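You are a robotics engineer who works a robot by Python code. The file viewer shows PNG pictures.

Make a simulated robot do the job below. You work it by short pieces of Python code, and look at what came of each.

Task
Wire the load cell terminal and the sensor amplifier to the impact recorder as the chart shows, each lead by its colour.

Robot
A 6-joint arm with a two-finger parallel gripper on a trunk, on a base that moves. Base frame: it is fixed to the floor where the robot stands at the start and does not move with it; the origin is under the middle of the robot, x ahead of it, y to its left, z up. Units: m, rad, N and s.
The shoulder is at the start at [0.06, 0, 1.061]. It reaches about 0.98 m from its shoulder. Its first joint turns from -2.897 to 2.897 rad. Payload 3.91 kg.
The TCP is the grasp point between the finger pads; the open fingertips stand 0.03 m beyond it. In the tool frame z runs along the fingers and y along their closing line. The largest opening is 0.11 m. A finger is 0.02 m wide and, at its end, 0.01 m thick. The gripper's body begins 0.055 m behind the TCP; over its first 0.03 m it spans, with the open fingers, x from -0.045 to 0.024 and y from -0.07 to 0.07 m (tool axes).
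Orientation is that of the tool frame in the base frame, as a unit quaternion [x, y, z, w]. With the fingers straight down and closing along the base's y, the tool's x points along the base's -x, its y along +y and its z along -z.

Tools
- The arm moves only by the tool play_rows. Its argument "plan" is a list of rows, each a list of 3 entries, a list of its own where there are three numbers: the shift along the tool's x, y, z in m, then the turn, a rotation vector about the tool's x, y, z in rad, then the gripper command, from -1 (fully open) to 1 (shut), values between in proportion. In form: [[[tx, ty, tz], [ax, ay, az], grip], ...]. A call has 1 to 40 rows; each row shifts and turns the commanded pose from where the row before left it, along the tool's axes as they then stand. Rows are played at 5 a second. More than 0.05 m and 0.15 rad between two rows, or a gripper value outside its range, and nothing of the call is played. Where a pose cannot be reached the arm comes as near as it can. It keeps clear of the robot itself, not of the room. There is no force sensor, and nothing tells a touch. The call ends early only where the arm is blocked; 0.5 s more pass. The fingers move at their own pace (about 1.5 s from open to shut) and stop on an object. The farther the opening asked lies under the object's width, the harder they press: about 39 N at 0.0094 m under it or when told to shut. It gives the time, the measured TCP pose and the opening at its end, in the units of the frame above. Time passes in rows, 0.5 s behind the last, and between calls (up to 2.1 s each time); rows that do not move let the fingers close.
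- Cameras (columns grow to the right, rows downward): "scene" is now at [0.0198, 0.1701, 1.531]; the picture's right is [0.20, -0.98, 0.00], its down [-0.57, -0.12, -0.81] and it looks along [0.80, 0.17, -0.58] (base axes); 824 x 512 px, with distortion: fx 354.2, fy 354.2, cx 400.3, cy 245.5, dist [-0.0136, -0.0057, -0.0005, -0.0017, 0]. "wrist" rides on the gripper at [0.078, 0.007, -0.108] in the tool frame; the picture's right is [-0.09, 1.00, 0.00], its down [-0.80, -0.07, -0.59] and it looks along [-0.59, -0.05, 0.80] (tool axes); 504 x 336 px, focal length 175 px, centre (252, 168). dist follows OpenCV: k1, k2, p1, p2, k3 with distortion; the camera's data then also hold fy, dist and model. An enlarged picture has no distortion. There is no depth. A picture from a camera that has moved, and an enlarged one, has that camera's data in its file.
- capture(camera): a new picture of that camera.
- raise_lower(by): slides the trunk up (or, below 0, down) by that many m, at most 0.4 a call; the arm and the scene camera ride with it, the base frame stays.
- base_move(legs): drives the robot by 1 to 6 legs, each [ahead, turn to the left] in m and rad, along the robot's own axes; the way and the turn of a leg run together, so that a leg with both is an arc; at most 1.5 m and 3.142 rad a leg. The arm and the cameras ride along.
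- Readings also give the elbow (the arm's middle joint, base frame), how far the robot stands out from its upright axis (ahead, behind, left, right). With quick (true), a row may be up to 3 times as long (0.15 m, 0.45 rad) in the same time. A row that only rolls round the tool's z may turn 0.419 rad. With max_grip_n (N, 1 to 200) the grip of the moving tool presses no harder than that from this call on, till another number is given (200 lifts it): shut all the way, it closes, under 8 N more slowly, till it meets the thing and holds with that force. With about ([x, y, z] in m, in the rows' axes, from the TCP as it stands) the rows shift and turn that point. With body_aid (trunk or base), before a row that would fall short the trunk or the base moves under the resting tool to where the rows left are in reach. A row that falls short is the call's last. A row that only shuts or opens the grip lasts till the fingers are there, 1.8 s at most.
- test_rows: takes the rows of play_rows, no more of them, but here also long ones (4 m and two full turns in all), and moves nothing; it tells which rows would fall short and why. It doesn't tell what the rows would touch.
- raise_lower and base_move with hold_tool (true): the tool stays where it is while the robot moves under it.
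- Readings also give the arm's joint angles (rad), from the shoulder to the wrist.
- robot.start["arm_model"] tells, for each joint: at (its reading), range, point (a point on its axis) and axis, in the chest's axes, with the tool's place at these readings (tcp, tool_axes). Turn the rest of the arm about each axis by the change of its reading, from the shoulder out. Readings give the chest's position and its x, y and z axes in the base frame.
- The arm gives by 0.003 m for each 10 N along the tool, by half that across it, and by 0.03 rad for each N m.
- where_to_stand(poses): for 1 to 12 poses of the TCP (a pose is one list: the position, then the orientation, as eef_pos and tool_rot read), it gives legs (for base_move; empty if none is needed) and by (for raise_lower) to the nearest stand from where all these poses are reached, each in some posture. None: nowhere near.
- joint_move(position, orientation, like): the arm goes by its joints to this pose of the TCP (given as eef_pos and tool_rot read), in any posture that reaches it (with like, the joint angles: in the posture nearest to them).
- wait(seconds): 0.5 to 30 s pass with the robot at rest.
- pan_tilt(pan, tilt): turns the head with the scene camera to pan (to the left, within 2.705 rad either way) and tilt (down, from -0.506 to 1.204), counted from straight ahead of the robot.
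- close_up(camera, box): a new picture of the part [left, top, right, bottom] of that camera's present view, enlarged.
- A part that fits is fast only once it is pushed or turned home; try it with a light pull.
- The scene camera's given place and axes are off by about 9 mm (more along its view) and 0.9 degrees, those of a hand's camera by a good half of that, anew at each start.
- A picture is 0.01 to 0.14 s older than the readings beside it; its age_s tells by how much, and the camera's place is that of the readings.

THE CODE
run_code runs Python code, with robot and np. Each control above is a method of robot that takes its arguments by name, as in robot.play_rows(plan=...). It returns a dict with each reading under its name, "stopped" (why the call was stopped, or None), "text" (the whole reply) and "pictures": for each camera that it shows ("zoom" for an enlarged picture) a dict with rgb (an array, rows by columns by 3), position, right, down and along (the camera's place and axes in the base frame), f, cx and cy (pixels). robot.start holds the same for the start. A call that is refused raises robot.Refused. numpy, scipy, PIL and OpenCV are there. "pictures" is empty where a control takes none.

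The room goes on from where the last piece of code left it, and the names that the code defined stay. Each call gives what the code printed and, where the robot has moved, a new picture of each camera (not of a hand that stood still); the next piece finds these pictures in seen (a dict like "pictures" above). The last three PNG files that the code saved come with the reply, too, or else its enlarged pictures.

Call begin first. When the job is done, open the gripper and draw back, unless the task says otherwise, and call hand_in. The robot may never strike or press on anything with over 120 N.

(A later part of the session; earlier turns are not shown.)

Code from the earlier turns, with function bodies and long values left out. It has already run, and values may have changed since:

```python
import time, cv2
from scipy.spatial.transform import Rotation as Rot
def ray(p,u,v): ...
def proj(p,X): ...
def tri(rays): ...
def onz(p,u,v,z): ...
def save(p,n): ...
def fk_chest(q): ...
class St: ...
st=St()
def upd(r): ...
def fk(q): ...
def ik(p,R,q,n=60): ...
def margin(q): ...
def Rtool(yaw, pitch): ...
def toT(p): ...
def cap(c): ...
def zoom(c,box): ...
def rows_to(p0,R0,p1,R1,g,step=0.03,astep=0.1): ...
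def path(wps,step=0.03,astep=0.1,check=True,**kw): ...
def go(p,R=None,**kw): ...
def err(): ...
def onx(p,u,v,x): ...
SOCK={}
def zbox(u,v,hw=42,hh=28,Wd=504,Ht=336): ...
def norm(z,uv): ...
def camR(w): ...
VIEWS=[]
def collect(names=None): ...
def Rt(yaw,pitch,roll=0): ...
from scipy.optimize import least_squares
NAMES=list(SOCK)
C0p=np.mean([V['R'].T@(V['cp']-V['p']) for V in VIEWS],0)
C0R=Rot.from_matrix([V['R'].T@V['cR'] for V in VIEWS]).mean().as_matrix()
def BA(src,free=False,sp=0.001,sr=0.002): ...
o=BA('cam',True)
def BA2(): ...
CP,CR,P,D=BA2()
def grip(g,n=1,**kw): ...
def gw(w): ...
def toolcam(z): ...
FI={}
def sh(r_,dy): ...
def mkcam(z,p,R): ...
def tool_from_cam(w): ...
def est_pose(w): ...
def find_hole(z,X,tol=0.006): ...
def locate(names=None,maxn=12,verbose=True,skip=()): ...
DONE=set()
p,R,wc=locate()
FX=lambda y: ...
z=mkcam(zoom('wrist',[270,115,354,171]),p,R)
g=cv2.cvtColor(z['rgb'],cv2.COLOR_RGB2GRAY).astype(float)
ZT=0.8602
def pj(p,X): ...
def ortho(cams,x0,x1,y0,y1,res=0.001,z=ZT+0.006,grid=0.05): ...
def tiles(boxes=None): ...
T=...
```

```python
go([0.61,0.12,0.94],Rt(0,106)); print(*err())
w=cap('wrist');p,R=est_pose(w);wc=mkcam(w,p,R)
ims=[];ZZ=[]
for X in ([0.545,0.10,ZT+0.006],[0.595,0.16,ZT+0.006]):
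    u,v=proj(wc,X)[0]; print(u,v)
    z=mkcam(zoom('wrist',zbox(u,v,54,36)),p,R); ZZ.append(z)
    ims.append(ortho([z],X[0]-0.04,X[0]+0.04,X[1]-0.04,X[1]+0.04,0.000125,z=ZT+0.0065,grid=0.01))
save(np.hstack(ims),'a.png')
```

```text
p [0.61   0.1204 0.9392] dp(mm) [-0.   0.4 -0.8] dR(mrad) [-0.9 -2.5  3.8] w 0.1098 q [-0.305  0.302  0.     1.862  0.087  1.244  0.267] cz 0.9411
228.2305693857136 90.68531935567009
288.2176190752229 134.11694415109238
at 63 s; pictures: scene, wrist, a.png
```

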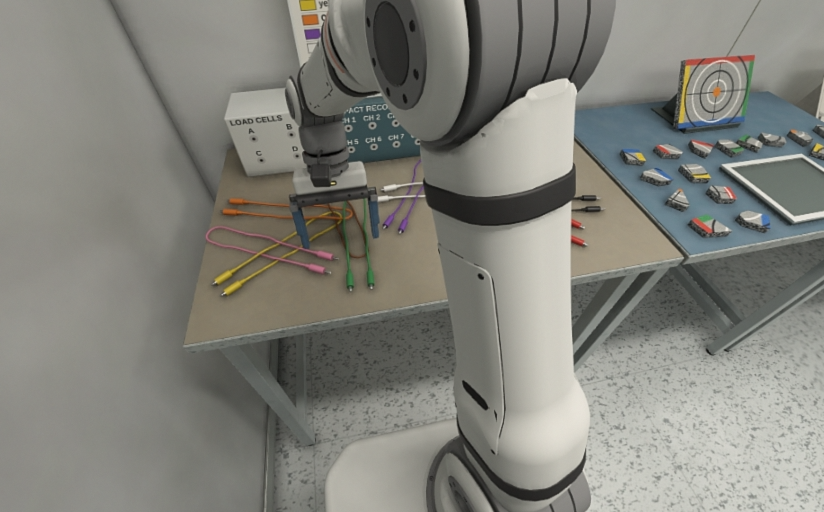

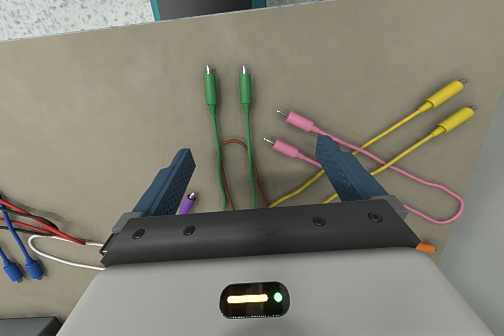

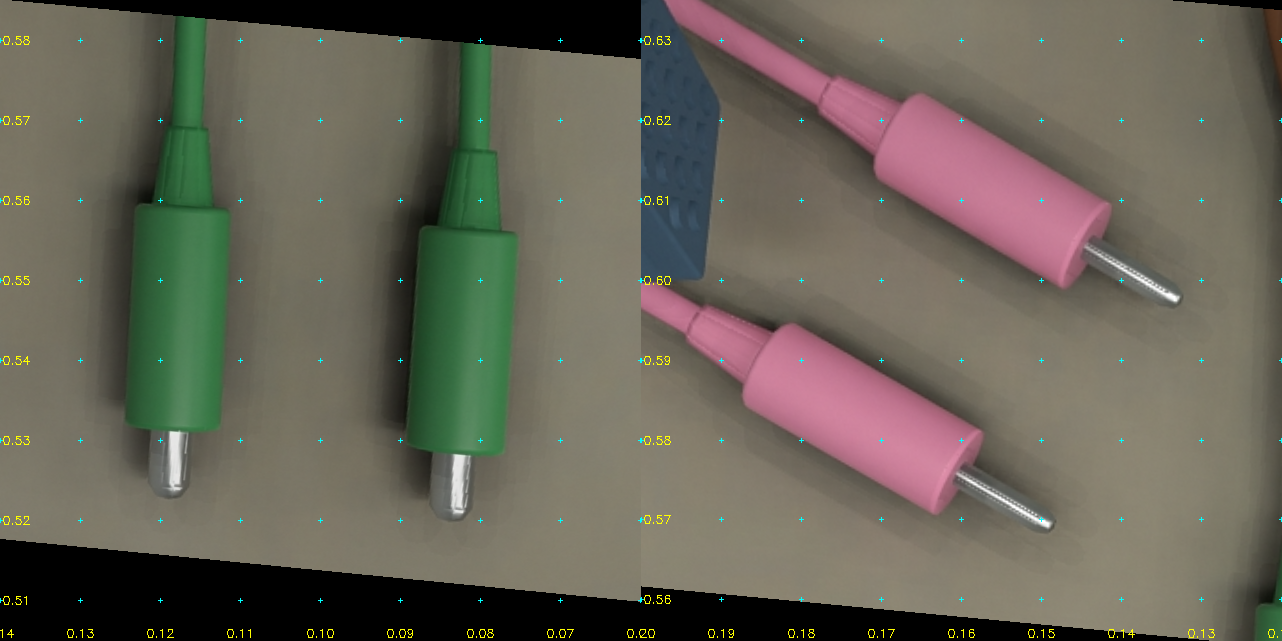

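```python
from scipy.optimize import minimize
from scipy import ndimage as ndi
LB=0.0273;RB=0.006
PIN=lambda c: 0.014 if c in('pink','black') else 0.009
def axis(yaw,el=0): 
    return np.array([np.cos(el)*np.cos(yaw),np.cos(el)*np.sin(yaw),np.sin(el)])
_a=np.linspace(0,2*np.pi,40,endpoint=False)
def circ(F,a,s,r):
    u=np.cross(a,[0.01,0.013,1.0]);u/=np.linalg.norm(u);v=np.cross(a,u)
    return F+a*s+r*(np.outer(np.cos(_a),u)+np.outer(np.sin(_a),v))
def hull(z,P):
    u,v,d=pj(z,P); return cv2.convexHull(np.stack([u-.5,v-.5],1).astype(np.float32))[:,0]
def parts(z,F,a):
    b=hull(z,np.vstack([circ(F,a,0,RB-0.0005),circ(F,a,-0.0006,RB),circ(F,a,-LB+0.0006,RB),circ(F,a,-LB,RB-0.0005)]))
    c=hull(z,np.vstack([circ(F,a,-LB,0.004),circ(F,a,-LB-0.010,0.0027)]))
    return b,c
def sil(z,F,a,ss=1):
    H,Wd=z['rgb'].shape[:2]; m=np.zeros((H,Wd),np.uint8)
    for h in parts(z,F,a): cv2.fillConvexPoly(m,np.round(h*16).astype(np.int32),255,cv2.LINE_8,4)
    return m
def feat(rgb):
    x=cv2.GaussianBlur(rgb.astype(np.float32),(0,0),0.7)+8
    return np.stack([np.log(x[...,0]/x[...,1]),np.log(x[...,2]/x[...,1]),0.2*np.log(x.mean(-1))],-1)
def likel(z,F,a,er=0.0018,di=0.003):
    s=z['f']/((F-z['position'])@z['along']); m=sil(z,F,a)>0
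    din=ndi.distance_transform_edt(m)/s;dout=ndi.distance_transform_edt(~m)/s
    f=feat(z['rgb']); idx=np.clip(((f-[-1.8,-1.8,0.4])/0.03).astype(int),0,[119,119,29])
    def H(mask):
        h=np.zeros((120,120,30));np.add.at(h,tuple(idx[mask].T),1); return ndi.gaussian_filter(h,(1.2,1.2,1.8))/max(1,mask.sum())
    hf=H(din>er);hb=H((dout>di)&(dout<di+0.01))
    i=tuple(np.moveaxis(idx,-1,0)); return np.clip(np.log((hf[i]+1e-7)/(hb[i]+1e-7))/2,-1,1)
def area_score(C,polys):
    # exact-ish integral of the likelihood over the union of two convex polygons
    y0=min(p[:,1].min() for p in polys);y1=max(p[:,1].max() for p in polys)
    ys=np.arange(np.ceil(y0*2)/2,y1,0.5); iv=[]
    for p in polys:
        q=np.roll(p,-1,0); t=(ys[:,None]-p[:,1])/np.where(q[:,1]==p[:,1],1e-9,q[:,1]-p[:,1]); x=p[:,0]+t*(q[:,0]-p[:,0]); ok=(t>=0)&(t<=1)
        iv.append((np.where(ok,x,1e5).min(1),np.where(ok,x,-1e5).max(1)))
    def I(l,r):
        ok=r>l
        if not ok.any(): return 0
        return (ndi.map_coordinates(C,[ys[ok],r[ok]+.5],order=1,mode='nearest')-ndi.map_coordinates(C,[ys[ok],l[ok]+.5],order=1,mode='nearest')).sum()*0.5
    return I(*iv[0])+I(*iv[1])-I(np.maximum(iv[0][0],iv[1][0]),np.minimum(iv[0][1],iv[1][1]))
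def cums(L): return np.hstack([np.zeros((L.shape[0],1)),np.cumsum(L,1)])
def fit_plug(zs,model,x0,steps,prior=None,rounds=2):
    x=np.array(x0,float);steps=np.array(steps,float)
    for it in range(rounds):
        F,a=model(x); Ls=[likel(z,F,a,*((0.002,0.005) if it==0 else (0.0008,0.001))) for z in zs]; Cs=[cums(L) for L in Ls]
        ss=[z['f']/((F-z['position'])@z['along'])/1000 for z in zs]
        def cost(y):
            xx=x+y*steps; F,a=model(xx)
            return -sum(area_score(C,parts(z,F,a))/s**2 for z,C,s in zip(zs,Cs,ss))+(prior(xx) if prior else 0)
        n=len(x); o=minimize(cost,np.zeros(n),method='Nelder-Mead',options=dict(initial_simplex=np.vstack([np.zeros(n),np.eye(n)*(1 if it==0 else .4)]),xatol=0.01,fatol=0.01,maxfev=900))
        x=x+o.x*steps
    F,a=model(x); return x,float(np.mean([L[sil(z,F,a)>0].mean() for z,L in zip(zs,Ls)]))
def overlay(z,F,a,col,k=2,marks=()):
    im=cv2.resize(z['rgb'],None,fx=k,fy=k,interpolation=cv2.INTER_CUBIC)
    c=(0,255,255) if col!='white' else (255,0,0)
    pr=0.0015 if PIN(col)>0.01 else 0.0025
    hs=list(parts(z,F,a))+[hull(z,np.vstack([circ(F,a,0,pr),circ(F,a,PIN(col)-pr,pr),circ(F,a,PIN(col)-pr*.3,pr*.7),F+a*PIN(col)]))]
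    u,v,_=pj(z,circ(F,a,-LB,RB-0.0003)); hs.append(np.stack([u-.5,v-.5],1))
    for h in hs: cv2.polylines(im,[np.round(((h+.5)*k-.5)*16).astype(np.int32)],True,c,1,cv2.LINE_AA,4)
    for X in marks:
        u,v,_=pj(z,np.array(X)); cv2.drawMarker(im,(int(u*k),int(v*k)),(255,0,255),cv2.MARKER_CROSS,9,1)
    return im
def lying(x):  # centre x, y, yaw
    a=axis(x[2]); return np.array([x[0],x[1],ZT+RB])+a*LB/2,a
t0=time.time()
x,q=fit_plug([ZZ[0]],lying,[0.547,0.12,np.radians(170)],[0.002,0.002,0.1]); print(x,q,time.time()-t0); i1=overlay(ZZ[0],*lying(x),'green',1)
x,q=fit_plug([ZZ[1]],lying,[0.612,0.154,np.radians(-115)],[0.002,0.002,0.1]); print(x,q); i2=overlay(ZZ[1],*lying(x),'pink',1)
save(np.hstack([i1,i2]),'a.png')
PITCH=65;FWD=0.0245;GZ=ZT+0.0314+0.0004
def gpose(x,pitch=PITCH):
    F,a=lying(x); p=F-a*FWD; p[2]=GZ; return p,Rtool(np.degrees(x[2]),pitch)
PL=dict(blue=[(0.773,-0.243,-6),(0.776,-0.281,-2)],white=[(0.78,0.005,97),(0.747,0.028,90)],purple=[(0.678,0.025,143),(0.658,-0.001,150)],orange=[(0.803,0.335,78),(0.772,0.346,76)],yellow=[(0.597,0.337,124),(0.571,0.318,122)],pink=[(0.611,0.156,-119),(0.583,0.172,-119)],green=[(0.545,0.118,177),(0.542,0.082,177)],red=[(0.595,-0.34,-143),(0.552,-0.32,-138)],black=[(0.659,-0.413,-100),(0.625,-0.401,-97)],brown=[(0.845,0.15,8),(0.845,0.118,10)])
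def solve_all(p,R):
    out=[]
    j1=-np.arctan2(p[1]+0.025,p[0]-0.205)
    for j7 in(-2.5,-1.2,0,1.2,2.5):
        q,e=ik(p,R,[j1,0.4,0,1.7,0,1.0,j7])
        if e<1e-4 and not any(np.abs(q-o).max()<0.01 for o in out): out.append(q)
    return sorted(out,key=lambda q:-margin(q))
for c,l in PL.items():
    for x,y,a in l:
        s=solve_all(*gpose([x,y,np.radians(a)])); print(c,np.round(s[0],2),round(margin(s[0]),2))
for n in ('C','A','CH7','Z','CAM'):
    s=solve_all(SOCK[n]+[-FWD,0,0.026],Rtool(0,PITCH)); print(n,np.round(s[0],2))
```

```text
[0.5454 0.1177 3.0967] 0.8977446033844295 0.3251373767852783
[ 0.6113  0.1562 -2.1036] 0.9149041575058091
blue [ 0.42  0.45  0.    1.82  0.29  0.48 -0.54] 0.75
blue [ 0.49  0.49  0.    1.74  0.37  0.54 -0.74] 0.83
white [ 0.12  0.61  0.    1.54  0.47  1.15 -2.04] 0.86
white [ 0.09  0.51  0.    1.72  0.52  1.02 -1.95] 0.85
purple [ 0.02  0.52  0.    1.69  0.26  1.3  -2.63] 0.37
purple [ 0.05  0.5   0.    1.74  0.2   1.31 -2.76] 0.24
orange [-0.43  0.72  0.    1.34  0.46  0.87 -1.2 ] 1.14
orange [-0.47  0.65  0.    1.46  0.47  0.79 -1.15] 1.11
yellow [-0.56  0.47  0.    1.78  0.53  0.98 -1.93] 0.79
yellow [-0.55  0.4   0.    1.9   0.56  0.93 -1.93] 0.67
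pink [-0.53  0.47  0.    1.78 -0.23  1.28  2.71] 0.29
pink [-0.58  0.44  0.    1.84 -0.21  1.27  2.76] 0.24
green [-0.3   0.33  0.    2.01  0.16  1.22 -2.87] 0.13
green [-0.23  0.31  0.    2.04  0.13  1.21 -2.93] 0.07
red [ 0.5   0.49  0.    1.75 -0.44  1.13  2.23] 0.77
red [ 0.5   0.37  0.    1.94 -0.48  1.04  2.2 ] 0.63
black [ 0.56  0.53  0.    1.68 -0.55  0.84  1.54] 0.89
black [ 0.58  0.45  0.    1.82 -0.58  0.76  1.52] 0.75
brown [-0.28  0.56  0.    1.63 -0.12  0.53  0.24] 0.94
brown [-0.22  0.54  0.    1.66 -0.04  0.51  0.09] 0.9
C [-0.48  0.74  0.    1.2  -0.27  0.83  0.63]
A [-0.48  0.7   0.    1.11 -0.24  0.94  0.59]
CH7 [ 0.02  0.55  0.    1.54  0.01  0.62 -0.03]
Z [ 0.59  0.87  0.    0.96  0.29  0.96 -0.71]
CAM [ 0.59  0.85  0.    0.85  0.27  1.09 -0.67]
at 63 s; pictures: a.png
```

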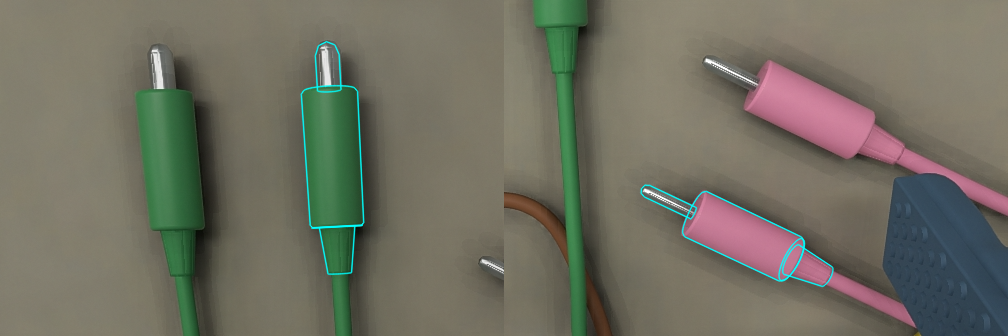

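```python
st.yaw=0.;st.pitch=106.
def mvs(wps,step=0.03,astep=0.12,**kw):
    out=[];p0,y0,t0=st.pc,st.yaw,st.pitch
    for w_ in wps:
        p1=np.array(w_[0],float);y1=y0 if len(w_)<2 or w_[1] is None else w_[1];t1=t0 if len(w_)<3 else w_[2]
        n=int(max(1,np.ceil(np.linalg.norm(p1-p0)/step),np.ceil(np.radians(np.hypot(y1-y0,t1-t0))/astep)))
        for i in range(1,n+1): out.append((p0+(p1-p0)*i/n,Rtool(y0+(y1-y0)*i/n,t0+(t1-t0)*i/n)))
        p0,y0,t0=p1,y1,t1
    r=path(out,step=0.049,astep=0.149,**kw); st.yaw,st.pitch=y0,t0; return r
def mv(p,yaw=None,pitch=None,**kw): return mvs([(p,yaw,st.pitch if pitch is None else pitch)],**kw)
def look_plug(col,x,half=None,show=True):
    w=cap('wrist');p,R=est_pose(w);wc=mkcam(w,p,R)
    F,a=lying(x);c=F-a*0.016;u,v=proj(wc,c)[0];d=(c-wc['position'])@wc['along']
    hw=half or int(max(42,174.6/d*0.042)/3)*3
    z=mkcam(zoom('wrist',zbox(u,v,hw,hw*2//3)),p,R)
    x,q=fit_plug([z],lying,x,[0.002,0.002,0.1])
    st.z=z;st.pe,st.Re=p,R
    print(col,'fit',np.round(x[:2],4),round(np.degrees(x[2]),1),'q',round(q,2),'bias',np.round((p-st.pc)*1000,1))
    return x,overlay(z,*lying(x),col,1)
st.g=gw(0.03)
x=np.array([0.78,0.005,np.radians(97)])
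p,R=gpose(x)
mvs([([0.63,0.1,1.0],0,90),(p+[0,0,0.11],97,PITCH),(p+[0,0,0.06],97,PITCH)]); print(*err())
x,im=look_plug('white',x); save(im,'a.png')
```

```text
p [ 0.7813 -0.0043  0.9516] dp(mm) [ 0.   1.5 -0.4] dR(mrad) [ 2.2 -0.6  2.5] w 0.0305 q [ 0.115  0.546  0.     1.477  0.449  1.258 -1.979] cz 0.9411
white fit [0.7814 0.0018] 95.3 q 0.97 bias [-1.1  0.9 -0.9]
at 67 s; pictures: scene, wrist, a.png
```

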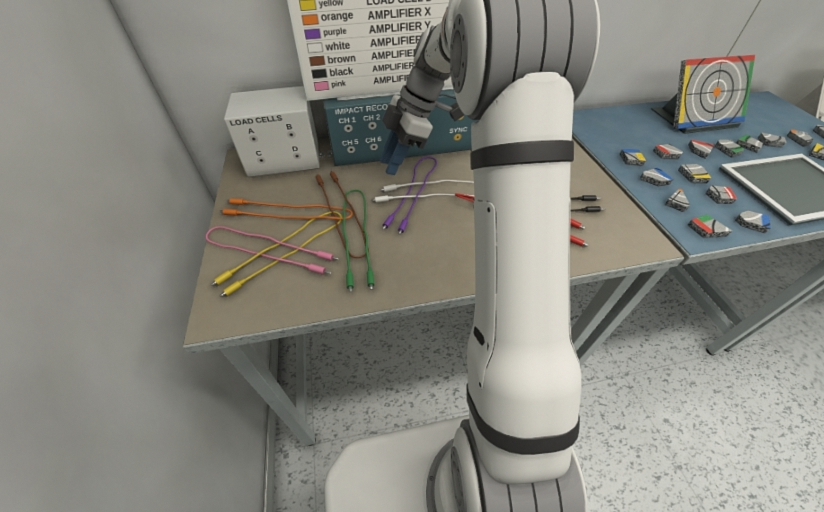

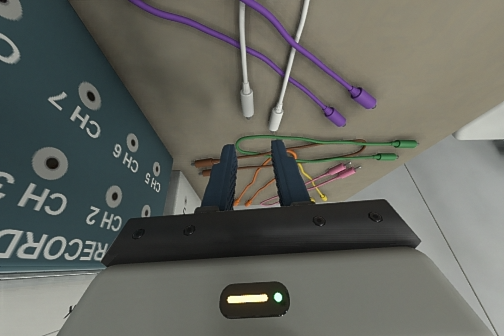

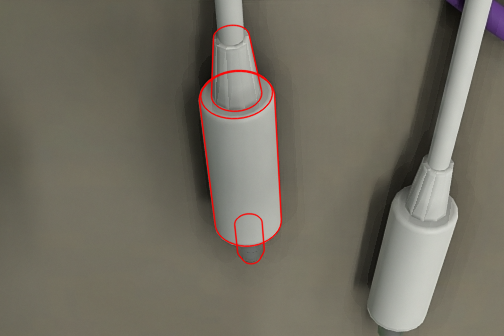

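```python
z1=st.z
p,R=gpose(x); b=st.pe-st.pc
mv(p+[0,0,0.015]-b,np.degrees(x[2])); print(*err())
x,im=look_plug('white',x); z2=st.z
def free(x):
    a=axis(x[2],x[4]); return np.array([x[0],x[1],x[3]])+a*LB/2,a
xx,q=fit_plug([z1,z2],free,np.r_[x,ZT+RB,0],[0.001,0.001,0.05,0.001,0.05]); print(xx,q)
xx2,q=fit_plug([z2],free,np.r_[x,ZT+RB,0],[0.001,0.001,0.05,0.001,0.05]); print(xx2,q)
save(np.hstack([im,overlay(z2,*free(xx2),'white',1)]),'a.png')
```

```text
p [ 0.782  -0.0088  0.907 ] dp(mm) [-1.5  1.2 -0.9] dR(mrad) [ 3.7 -0.2  3.5] w 0.0305 q [ 0.122  0.59   0.     1.529  0.469  1.166 -2.004] cz 0.9411
white fit [0.7815 0.0003] 95.4 q 0.92 bias [-1.5  1.3 -0.9]
[0.7813 0.0036 1.6664 0.8639 0.0932] 0.9330864365571614
[0.7814 0.0017 1.6666 0.865  0.0229] 0.9383572902977995
at 68 s; pictures: scene, wrist, a.png
```

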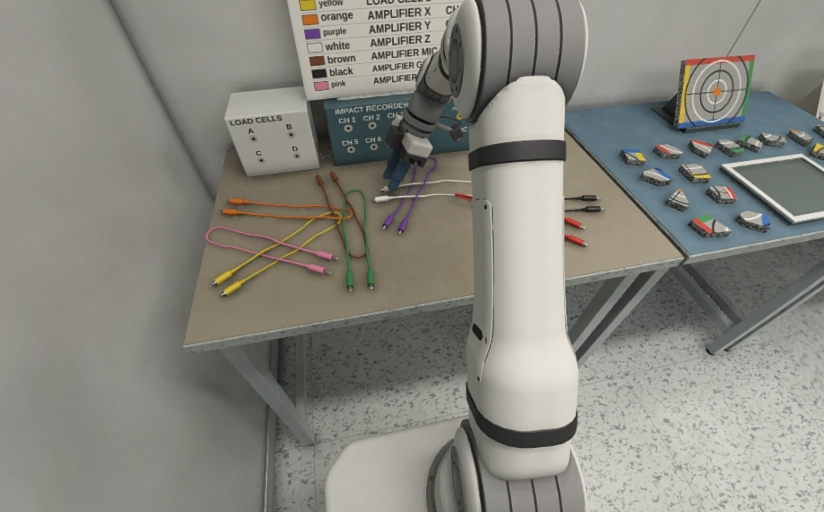

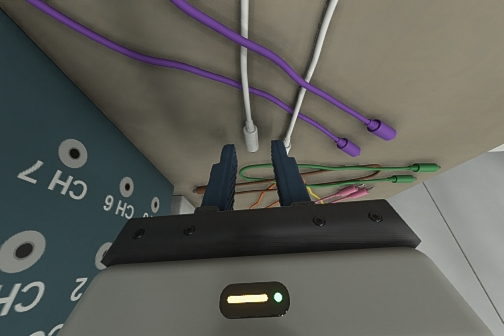

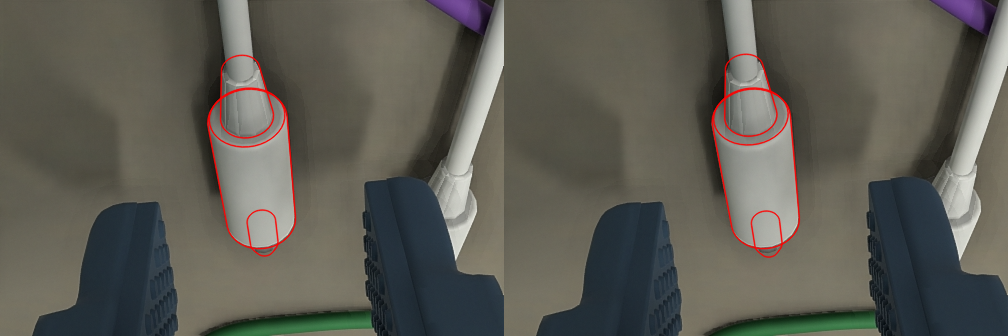

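```python
p,R,wc=locate(); z2=mkcam(z2,p,R)
pg=st.pc.copy()
mvs([(pg+[0,0,0.07],),([0.79,0.0,0.95],0,62)])
p,R,wc=locate()
u,v=proj(wc,[0.7815,0.0,ZT+RB])[0]; z3=mkcam(zoom('wrist',zbox(u,v,54,36)),p,R)
xx,q=fit_plug([z2,z3],free,np.r_[x,ZT+RB,0],[0.001,0.001,0.05,0.001,0.05],rounds=3); print(xx,q)
save(np.hstack([overlay(z2,*free(xx),'white',1),overlay(z3,*free(xx),'white',1)]),'a.png')
```

```text
locate ['CH7', 'CH6', 'CH5'] corr [ 1.8 -0.2  1.1 -0.3 -0.3 -0. ] maxres px 0.12
locate ['CH6', 'CH5', 'CH8', 'SYNC', 'B', 'D', 'A', 'C', 'X', 'Y'] corr [-0.5  0.2  0.1 -0.9 -0.  -0.2] maxres px 0.11
[0.783  0.0037 1.6715 0.8644 0.0077] 0.9633143593105788
at 72 s; pictures: scene, wrist, a.png
```

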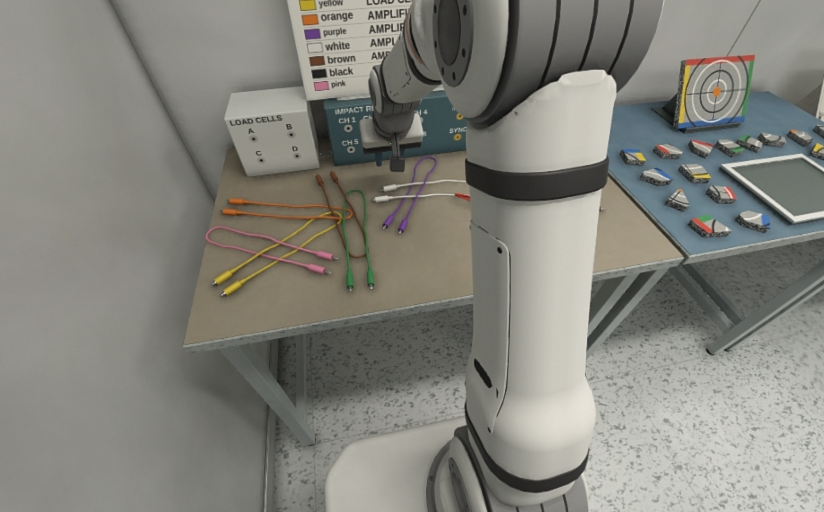

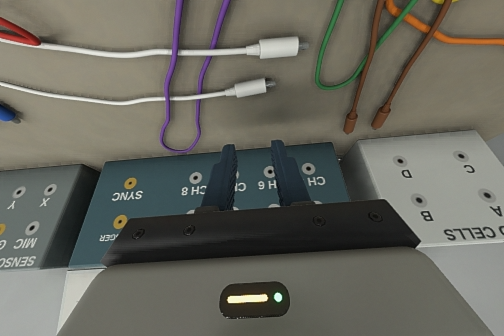

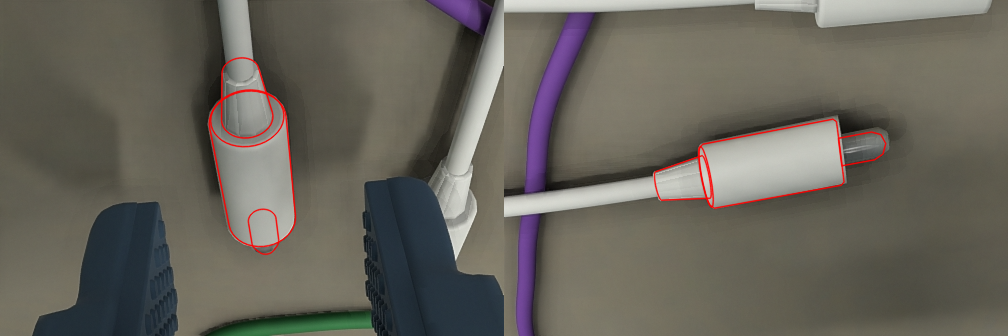

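```python
ZT=0.8584;LB=0.028;GZ=ZT+0.0314+0.0002;FWD=0.025
def descend(col,x,yaw_hint):
    """from the hover: two looks, then down to the grasp; fingers stay open"""
    un=lambda a: yaw_hint+((np.degrees(a)-yaw_hint+180)%360-180)
    p,R=gpose(x); b=st.pe-st.pc
    mv(p+[0,0,0.016]-b,un(x[2]),PITCH,step=0.02)
    b1=b; x,im=look_plug(col,x); b=st.pe-st.pc; b[2]=(b[2]*2+b1[2])/3
    p,R=gpose(x); p-=R[:,1]*0.0004
    mvs([(p+[0,0,0.008]-b,un(x[2])),(p-b,)],step=0.008)
    x2,im2=look_plug(col,x,half=42)
    return x2,np.hstack([im,im2])
def held(y):  # front centre in the tool frame + elevation and yaw against the nominal level axis
    a=Rtool(0,PITCH).T@axis(y[4],y[3]); return Rtool(0,PITCH).T@np.array(y[:3]),a
H0=np.array([FWD,0.0004,ZT+RB-GZ,0,0])
def look_held(col,y0,prior=True):
    z=toolcam(zoom('wrist',[213,118,297,174]))
    pr=(lambda y: 0.5*((y[2]-y0[2])/0.001)**2+0.5*((y[3]-y0[3])/0.04)**2+0.5*(y[4]/0.02)**2) if prior else None
    y,q=fit_plug([z],held,y0,[0.001,0.0005,0.0005,0.03,0.02],prior=pr,rounds=3)
    st.zh=z
    print('held',np.round(y[:3]*1000,2),'el,yaw',np.round(np.degrees(y[3:]),1),'q',round(q,2),'w',st.w)
    return y,overlay(z,*held(y),col,2)
x=np.array([0.7815,0.003,np.radians(95.5)])
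p,R=gpose(x)
mvs([(p+[0,0,0.06],95.5,PITCH)])
x,im=look_plug('white',x)
x,im=descend('white',x,95)
print(*err()); save(im,'a.png')
```

```text
white fit [0.781  0.0033] 95.4 q 0.98 bias [-0.8  0.8 -0.8]
white fit [0.7808 0.0029] 95.5 q 0.95 bias [-1.3  1.  -1.6]
white fit [0.7812 0.0028] 95.4 q 0.96 bias [-0.9  0.7  0.2]
p [ 0.7827 -0.0083  0.8913] dp(mm) [-0.8  0.7 -0. ] dR(mrad) [-3.3 -1.4  2.6] w 0.0305 q [ 0.117  0.609  0.     1.541  0.469  1.133 -2.016] cz 0.9412
at 77 s; pictures: scene, wrist, a.png
```

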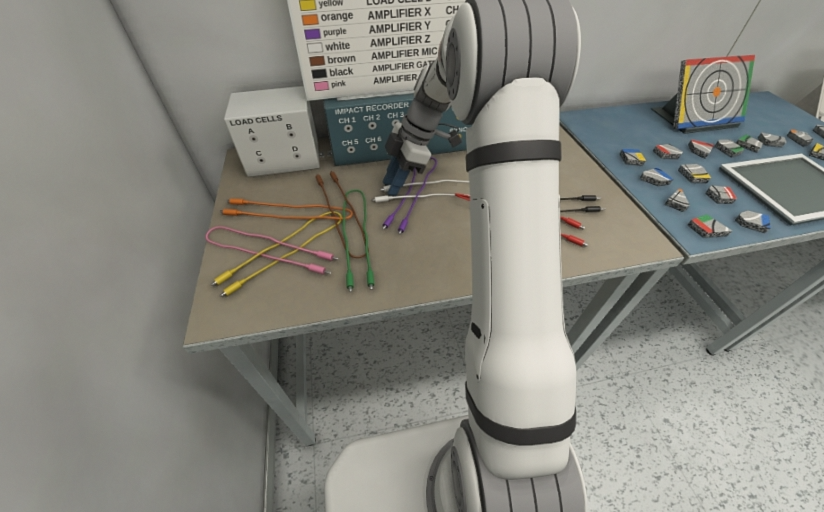

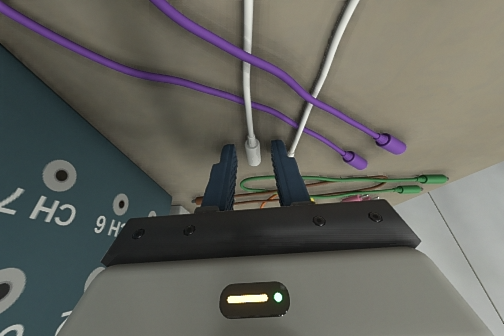

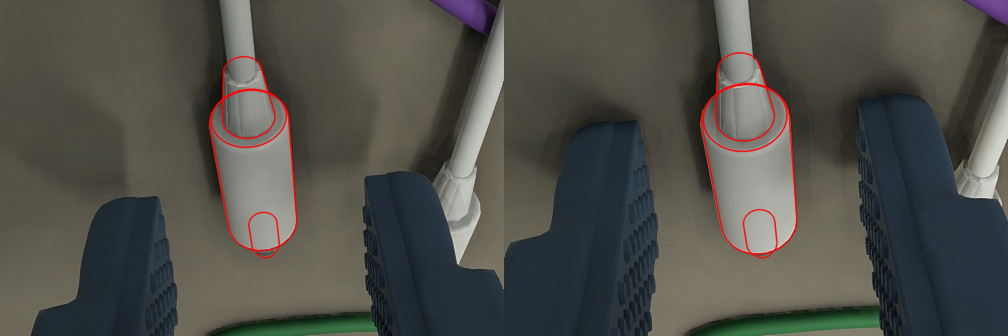

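```python
mv(st.pc+[0,0,-0.0012]); print(*err())
x,im=look_plug('white',x,half=42); print(st.pe)
F,a=lying(x); Rl=st.Re@Rtool(0,PITCH).T; print('expected',Rl.T@(F-st.pe))
grip(1); print(*err())
y,i1=look_held('white',H0)
mv(st.pc+[0,0,0.02],step=0.01)
y,i2=look_held('white',y)
save(i1,'a.png');save(i2,'b.png')
save(zoom('scene',[360,130,460,215]),'c.png')
```

```text
p [ 0.7827 -0.0085  0.8913] dp(mm) [-0.9  0.5  1.2] dR(mrad) [-1.8 -0.2  2.8] w 0.0306 q [ 0.119  0.611  0.     1.539  0.471  1.134 -2.018] cz 0.9412
white fit [0.7812 0.0028] 95.5 q 0.96 bias [-0.9  0.6  1.3]
[ 0.7826 -0.0084  0.8915]
expected [ 0.0253  0.0003 -0.027 ]
p [ 0.7829 -0.0086  0.8921] dp(mm) [-0.6  0.3  2. ] dR(mrad) [-1.8 -0.2  2.8] w 0.0104 q [ 0.12   0.611  0.     1.539  0.471  1.134 -2.018] cz 0.9411
held [ 26.28   0.44 -26.37] el,yaw [ 3.6 -0.3] q 0.88 w 0.0104
held [ 27.94   0.28 -27.41] el,yaw [ 5.7 -0.3] q 0.86 w 0.0104
at 80 s; pictures: scene, wrist, a.png, b.png, c.png
```

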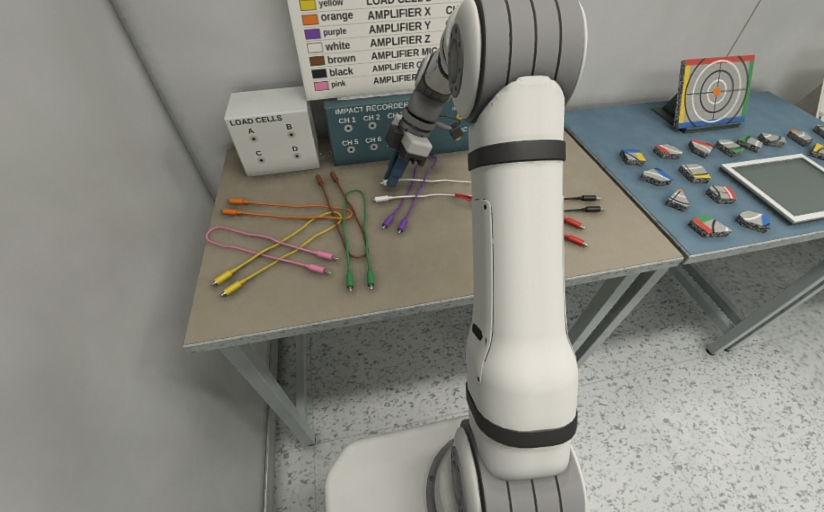

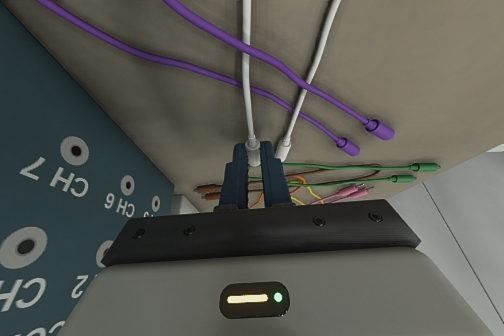

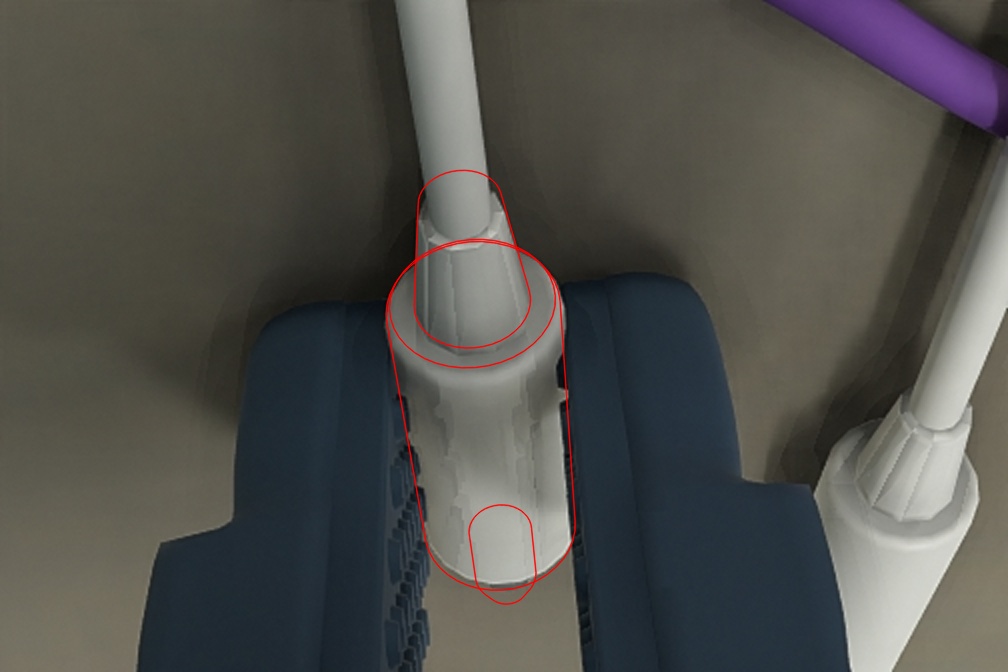

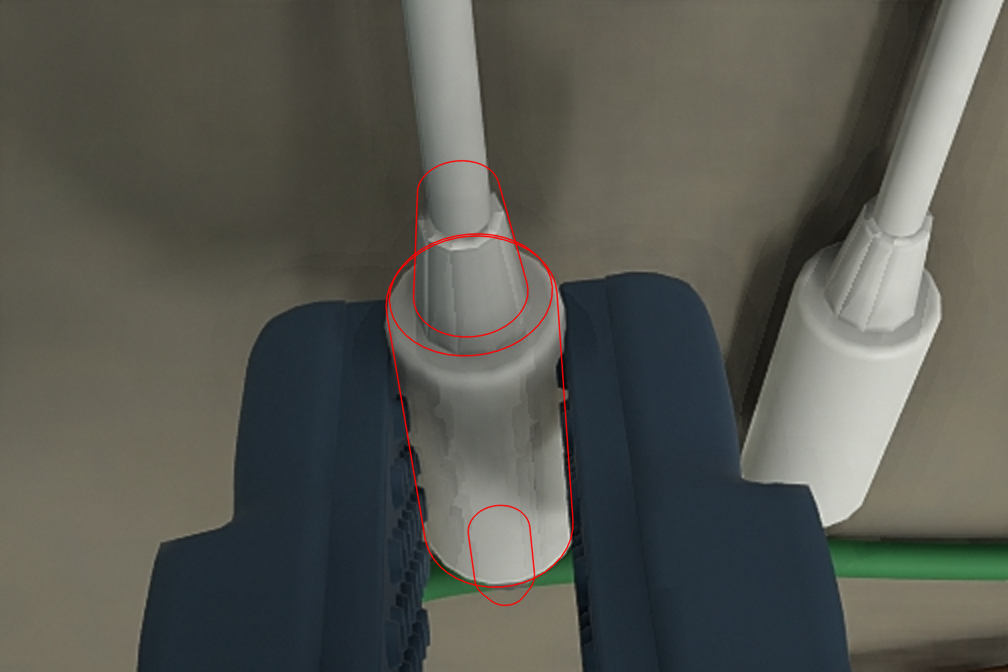

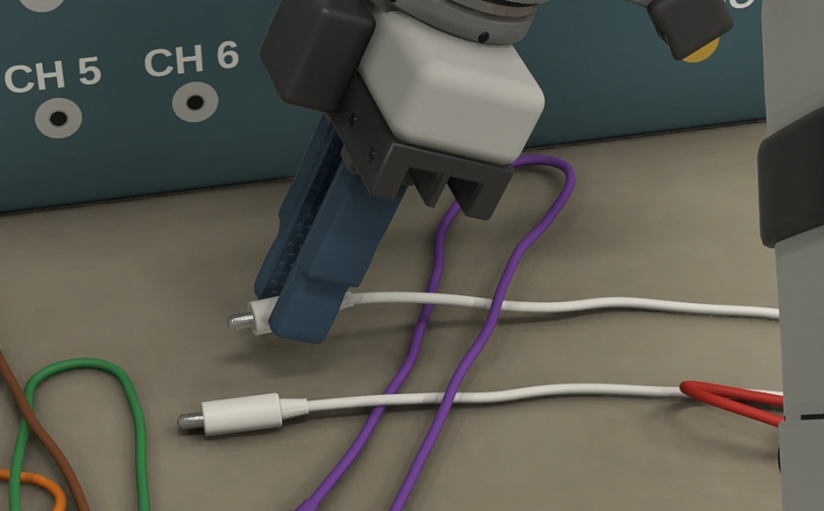

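```python
GZ=0.8917
def cable_mask(z,F,a):
    m=np.zeros(z['rgb'].shape[:2],np.uint8)
    h=hull(z,np.vstack([circ(F,a,-LB-0.005,0.0023),circ(F,a,-LB-0.025,0.0028)]))
    cv2.fillConvexPoly(m,np.round(h*16).astype(np.int32),255,cv2.LINE_8,4); return m>0
def fit_plug(zs,model,x0,steps,prior=None,rounds=2,dc=None):
    x=np.array(x0,float);steps=np.array(steps,float)
    for it in range(rounds):
        F,a=model(x); Ls=[likel(z,F,a,*((0.002,0.005) if it==0 and dc is None else (0.0008,0.001))) for z in zs]
        Cs=[]
        for z,L in zip(zs,Ls):
            L=L.copy()
            if it>0 or dc is not None: L[cable_mask(z,F,a)]=0
            if dc is not None: L[dc(z,F,a)]=0
            Cs.append(cums(L)); st.L=L
        ss=[z['f']/((F-z['position'])@z['along'])/1000 for z in zs]
        def cost(y):
            xx=x+y*steps; F,a=model(xx)
            return -sum(area_score(C,parts(z,F,a))/s**2 for z,C,s in zip(zs,Cs,ss))+(prior(xx) if prior else 0)
        n=len(x); o=minimize(cost,np.zeros(n),method='Nelder-Mead',options=dict(initial_simplex=np.vstack([np.zeros(n),np.eye(n)*(1 if it==0 else .4)]),xatol=0.01,fatol=0.01,maxfev=900))
        x=x+o.x*steps
    F,a=model(x); return x,float(np.mean([L[sil(z,F,a)>0].mean() for z,L in zip(zs,Ls)]))
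def pad_dc(z,F,a):
    m=np.zeros(z['rgb'].shape[:2],np.uint8)
    for sg in(-1,1):
        P=np.array([F+a*s+[0,sg*yy-F[1]+0.0004,0] for s in(-0.022,0.0) for yy in(0.0043,0.009)])
        cv2.fillConvexPoly(m,np.round(hull(z,P)*16).astype(np.int32),255,cv2.LINE_8,4)
    return m>0
def fit_held(z,col,y0,yp=None):
    yp=y0 if yp is None else yp
    pr=lambda y: 2*((y[2]+(-LB/2)*y[3]-(yp[2]-LB/2*yp[3]))/0.001)**2+0.2*(y[3]/0.05)**2+0.5*(y[4]/0.02)**2
    return fit_plug([z],held,y0,[0.0007,0.0003,0.0004,0.02,0.01],prior=pr,rounds=3,dc=pad_dc)
H0=np.array([0.0253,0.0004,-0.027,0,0])
y,q=fit_held(st.zh,'white',H0); print(y,q)
save(np.hstack([overlay(st.zh,*held(y),'white',2)[:,250:750],overlay(st.zh,*held(H0),'white',2)[:,250:750]]),'a.png')
save(((st.L+1)*127).astype(np.uint8),'b.png')
zo=toolcam(st.z)
yo,q=fit_plug([zo],held,H0,[0.0007,0.0003,0.0004,0.02,0.01],rounds=3,prior=lambda y:2*((y[2]-LB/2*y[3]+0.027)/0.001)**2); print(yo,q)
save(overlay(zo,*held(yo),'white',2),'c.png')
```

```text
[ 0.0253  0.0007 -0.0265  0.0212  0.0001] 0.877063855110379
[ 0.0248  0.0003 -0.0266  0.0006 -0.0021] 0.9571160221537045
at 80 s; pictures: a.png, b.png, c.png
```

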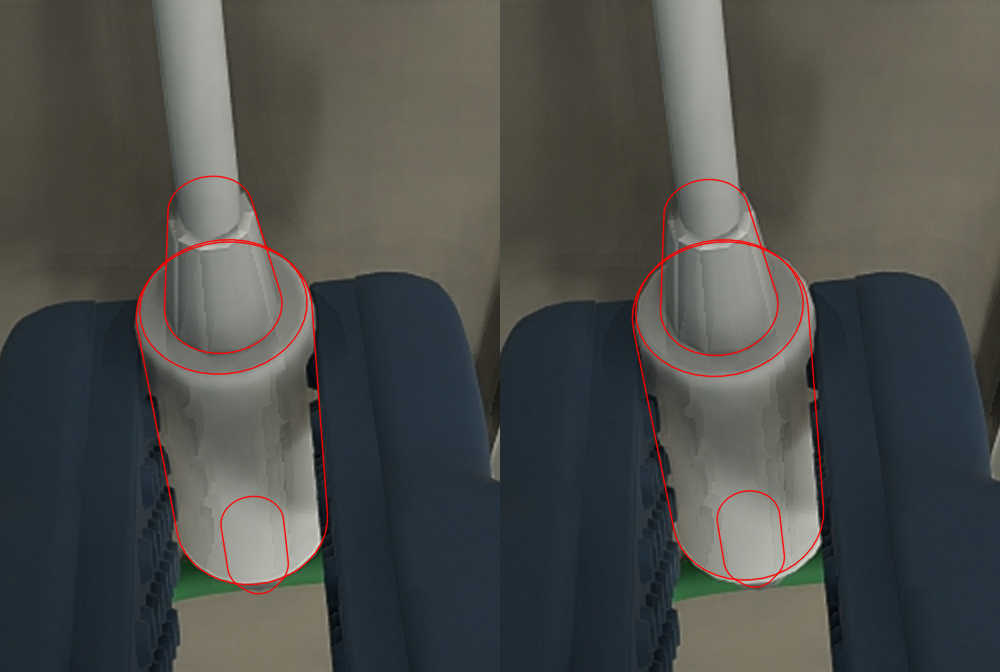

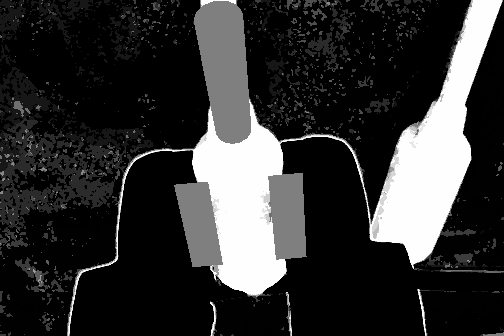

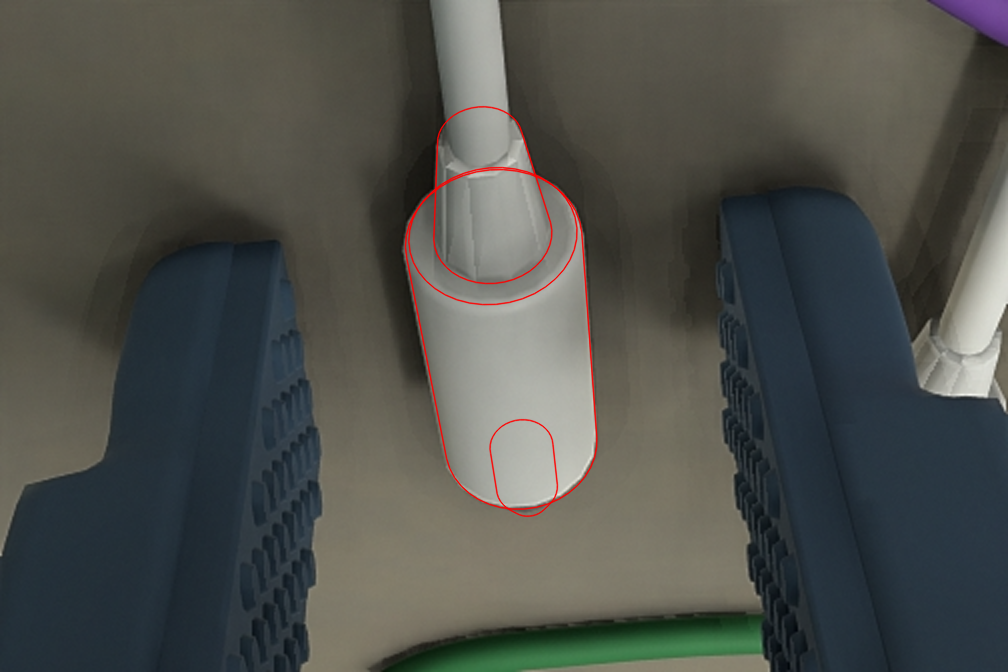

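```python
def look_held(col,y0,yp=None):
    z=toolcam(zoom('wrist',[213,126,297,182])); st.zh=z
    y,q=fit_held(z,col,y0,yp)
    print('held',np.round(y[:3]*1000,2),'el,yaw',np.round(np.degrees(y[3:]),1),'q',round(q,2),'w',st.w)
    return y,overlay(z,*held(y),col,1)
def tip_tool(y,col): F,a=held(y); return F+a*PIN(col)
def measure(n,y,col,**kw):
    p,R,wc=locate(**kw); st.pe,st.Re=p,R
    F,a=held(y); e=p+R@tip_tool(y,col)-SOCK[n]; aw=R@a
    print('  tip-socket mm',np.round(e*1000,2),'axis y,z deg',np.round(np.degrees(aw[1:]),1),'bias',np.round((p-st.pc)*1000,2))
    return e
def sockview(n,y,col,k=2):
    z=mkcam(zoom('wrist',[213,126,297,182]),st.pe,st.Re); F,a=held(y)
    return overlay(z,st.pe+st.Re@F,st.Re@a,col,k,marks=[SOCK[n]])
def prepose(n,y,col,gap):
    pit=PITCH+np.degrees(y[3])*0.7; R=Rtool(0,pit)
    return SOCK[n]-[gap,0,0]-R@tip_tool(y,col),pit
y[3]=0.012
pp,pit=prepose('CH8',y,'white',0.012)
mvs([(st.pc+[0,0,0.04],),([0.79,-0.05,0.955],30),([0.80,pp[1],pp[2]+0.005],0,pit),(pp,)],step=0.02); print(*err())
y2,im=look_held('white',y)
e=measure('CH8',y,'white')
save(sockview('CH8',y,'white'),'a.png')
```

```text
p [ 0.8494 -0.087   0.9263] dp(mm) [-0.4  1.6 -0.9] dR(mrad) [-4.   4.  -1.3] w 0.0104 q [ 0.113  0.508  0.     1.611  0.077  0.6   -0.166] cz 0.9411
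held [ 25.1    0.52 -26.02] el,yaw [ 1.7 -0. ] q 0.74 w 0.0104
locate ['CH8', 'CH7', 'SYNC', 'CH6', 'CH5', 'X', 'Y'] corr [-0.7 -0.7  0.3  0.2 -0.  -0.3] maxres px 0.15
  tip-socket mm [-12.7    0.45  -0.96] axis y,z deg [ 0.1 -0. ] bias [-0.6   0.5  -0.83]
at 85 s; pictures: scene, wrist, a.png
```

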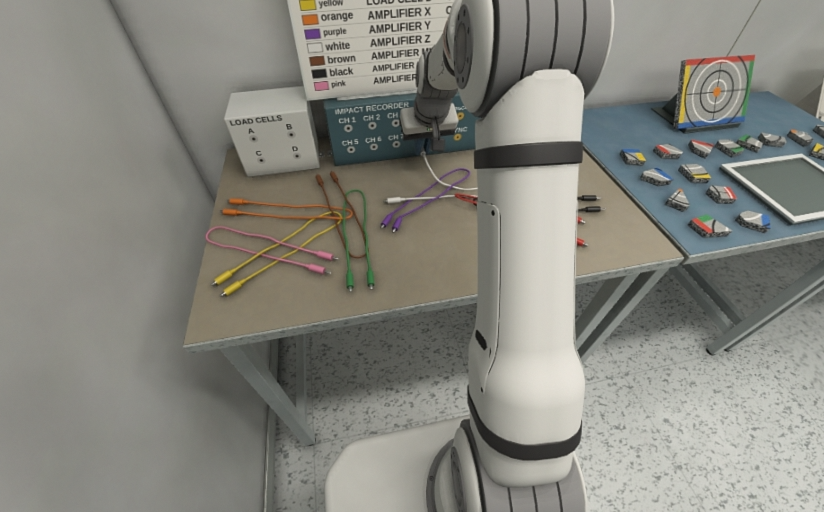

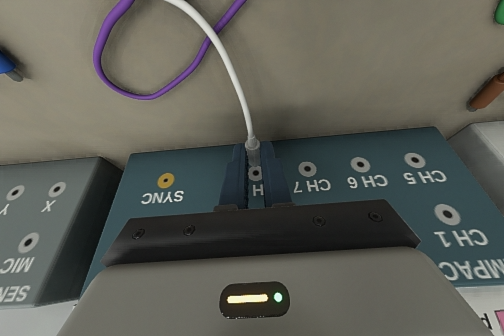

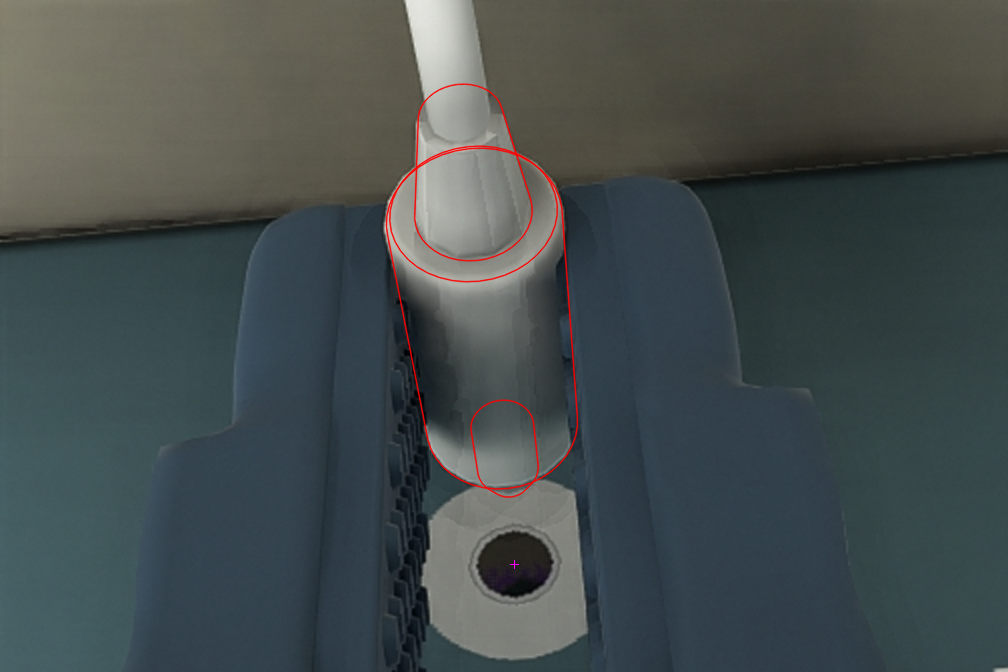

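```python
def align(n,y,col,e,gap=0.003,tol=0.00025,it=5):
    for i in range(it):
        d=np.array([-gap,0,0])-e
        if i>0 and np.hypot(e[1],e[2])<tol: break
        mv(st.pc+d,step=0.005)
        e=measure(n,y,col,maxn=7,verbose=False)
    return e
e=align('CH8',y,'white',e)
save(sockview('CH8',y,'white'),'a.png')
```

```text
tip-socket mm [-3.02 -0.04 -0.21] axis y,z deg [0.1 0.1] bias [-0.66  0.47 -1.09]
at 86 s; pictures: scene, wrist, a.png
```

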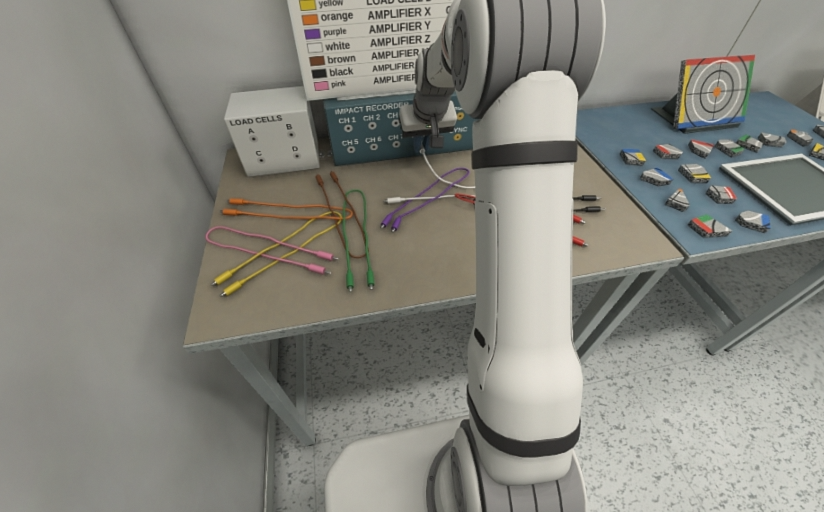

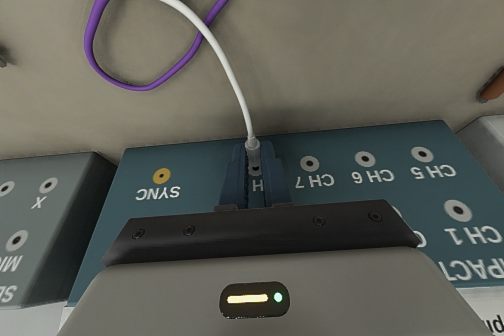

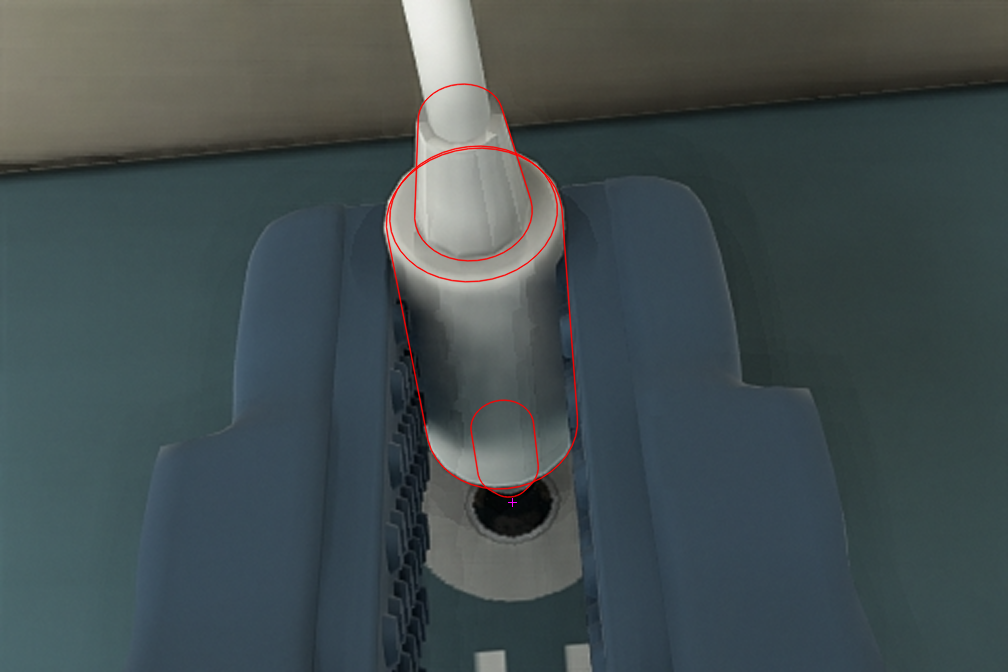

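```python
mv(st.pc+[0.005,0,0.0002],step=0.002); e=measure('CH8',y,'white',maxn=6,verbose=False)
for i in range(5):
    mv(st.pc+[0.002,0,0],step=0.002); e=measure('CH8',y,'white',maxn=6,verbose=False)
    if (st.pe-st.pc)[0]<-0.003: break
save(sockview('CH8',y,'white'),'a.png')
```

```text
tip-socket mm [0.52 0.06 0.39] axis y,z deg [-0.  -0.1] bias [-2.02  0.64 -0.56]
  tip-socket mm [1.54 0.04 0.41] axis y,z deg [-0.  -0.3] bias [-2.94  0.63 -0.47]
  tip-socket mm [2.64 0.04 0.42] axis y,z deg [-0.  -0.5] bias [-3.74  0.61 -0.34]
at 88 s; pictures: scene, wrist, a.png
```

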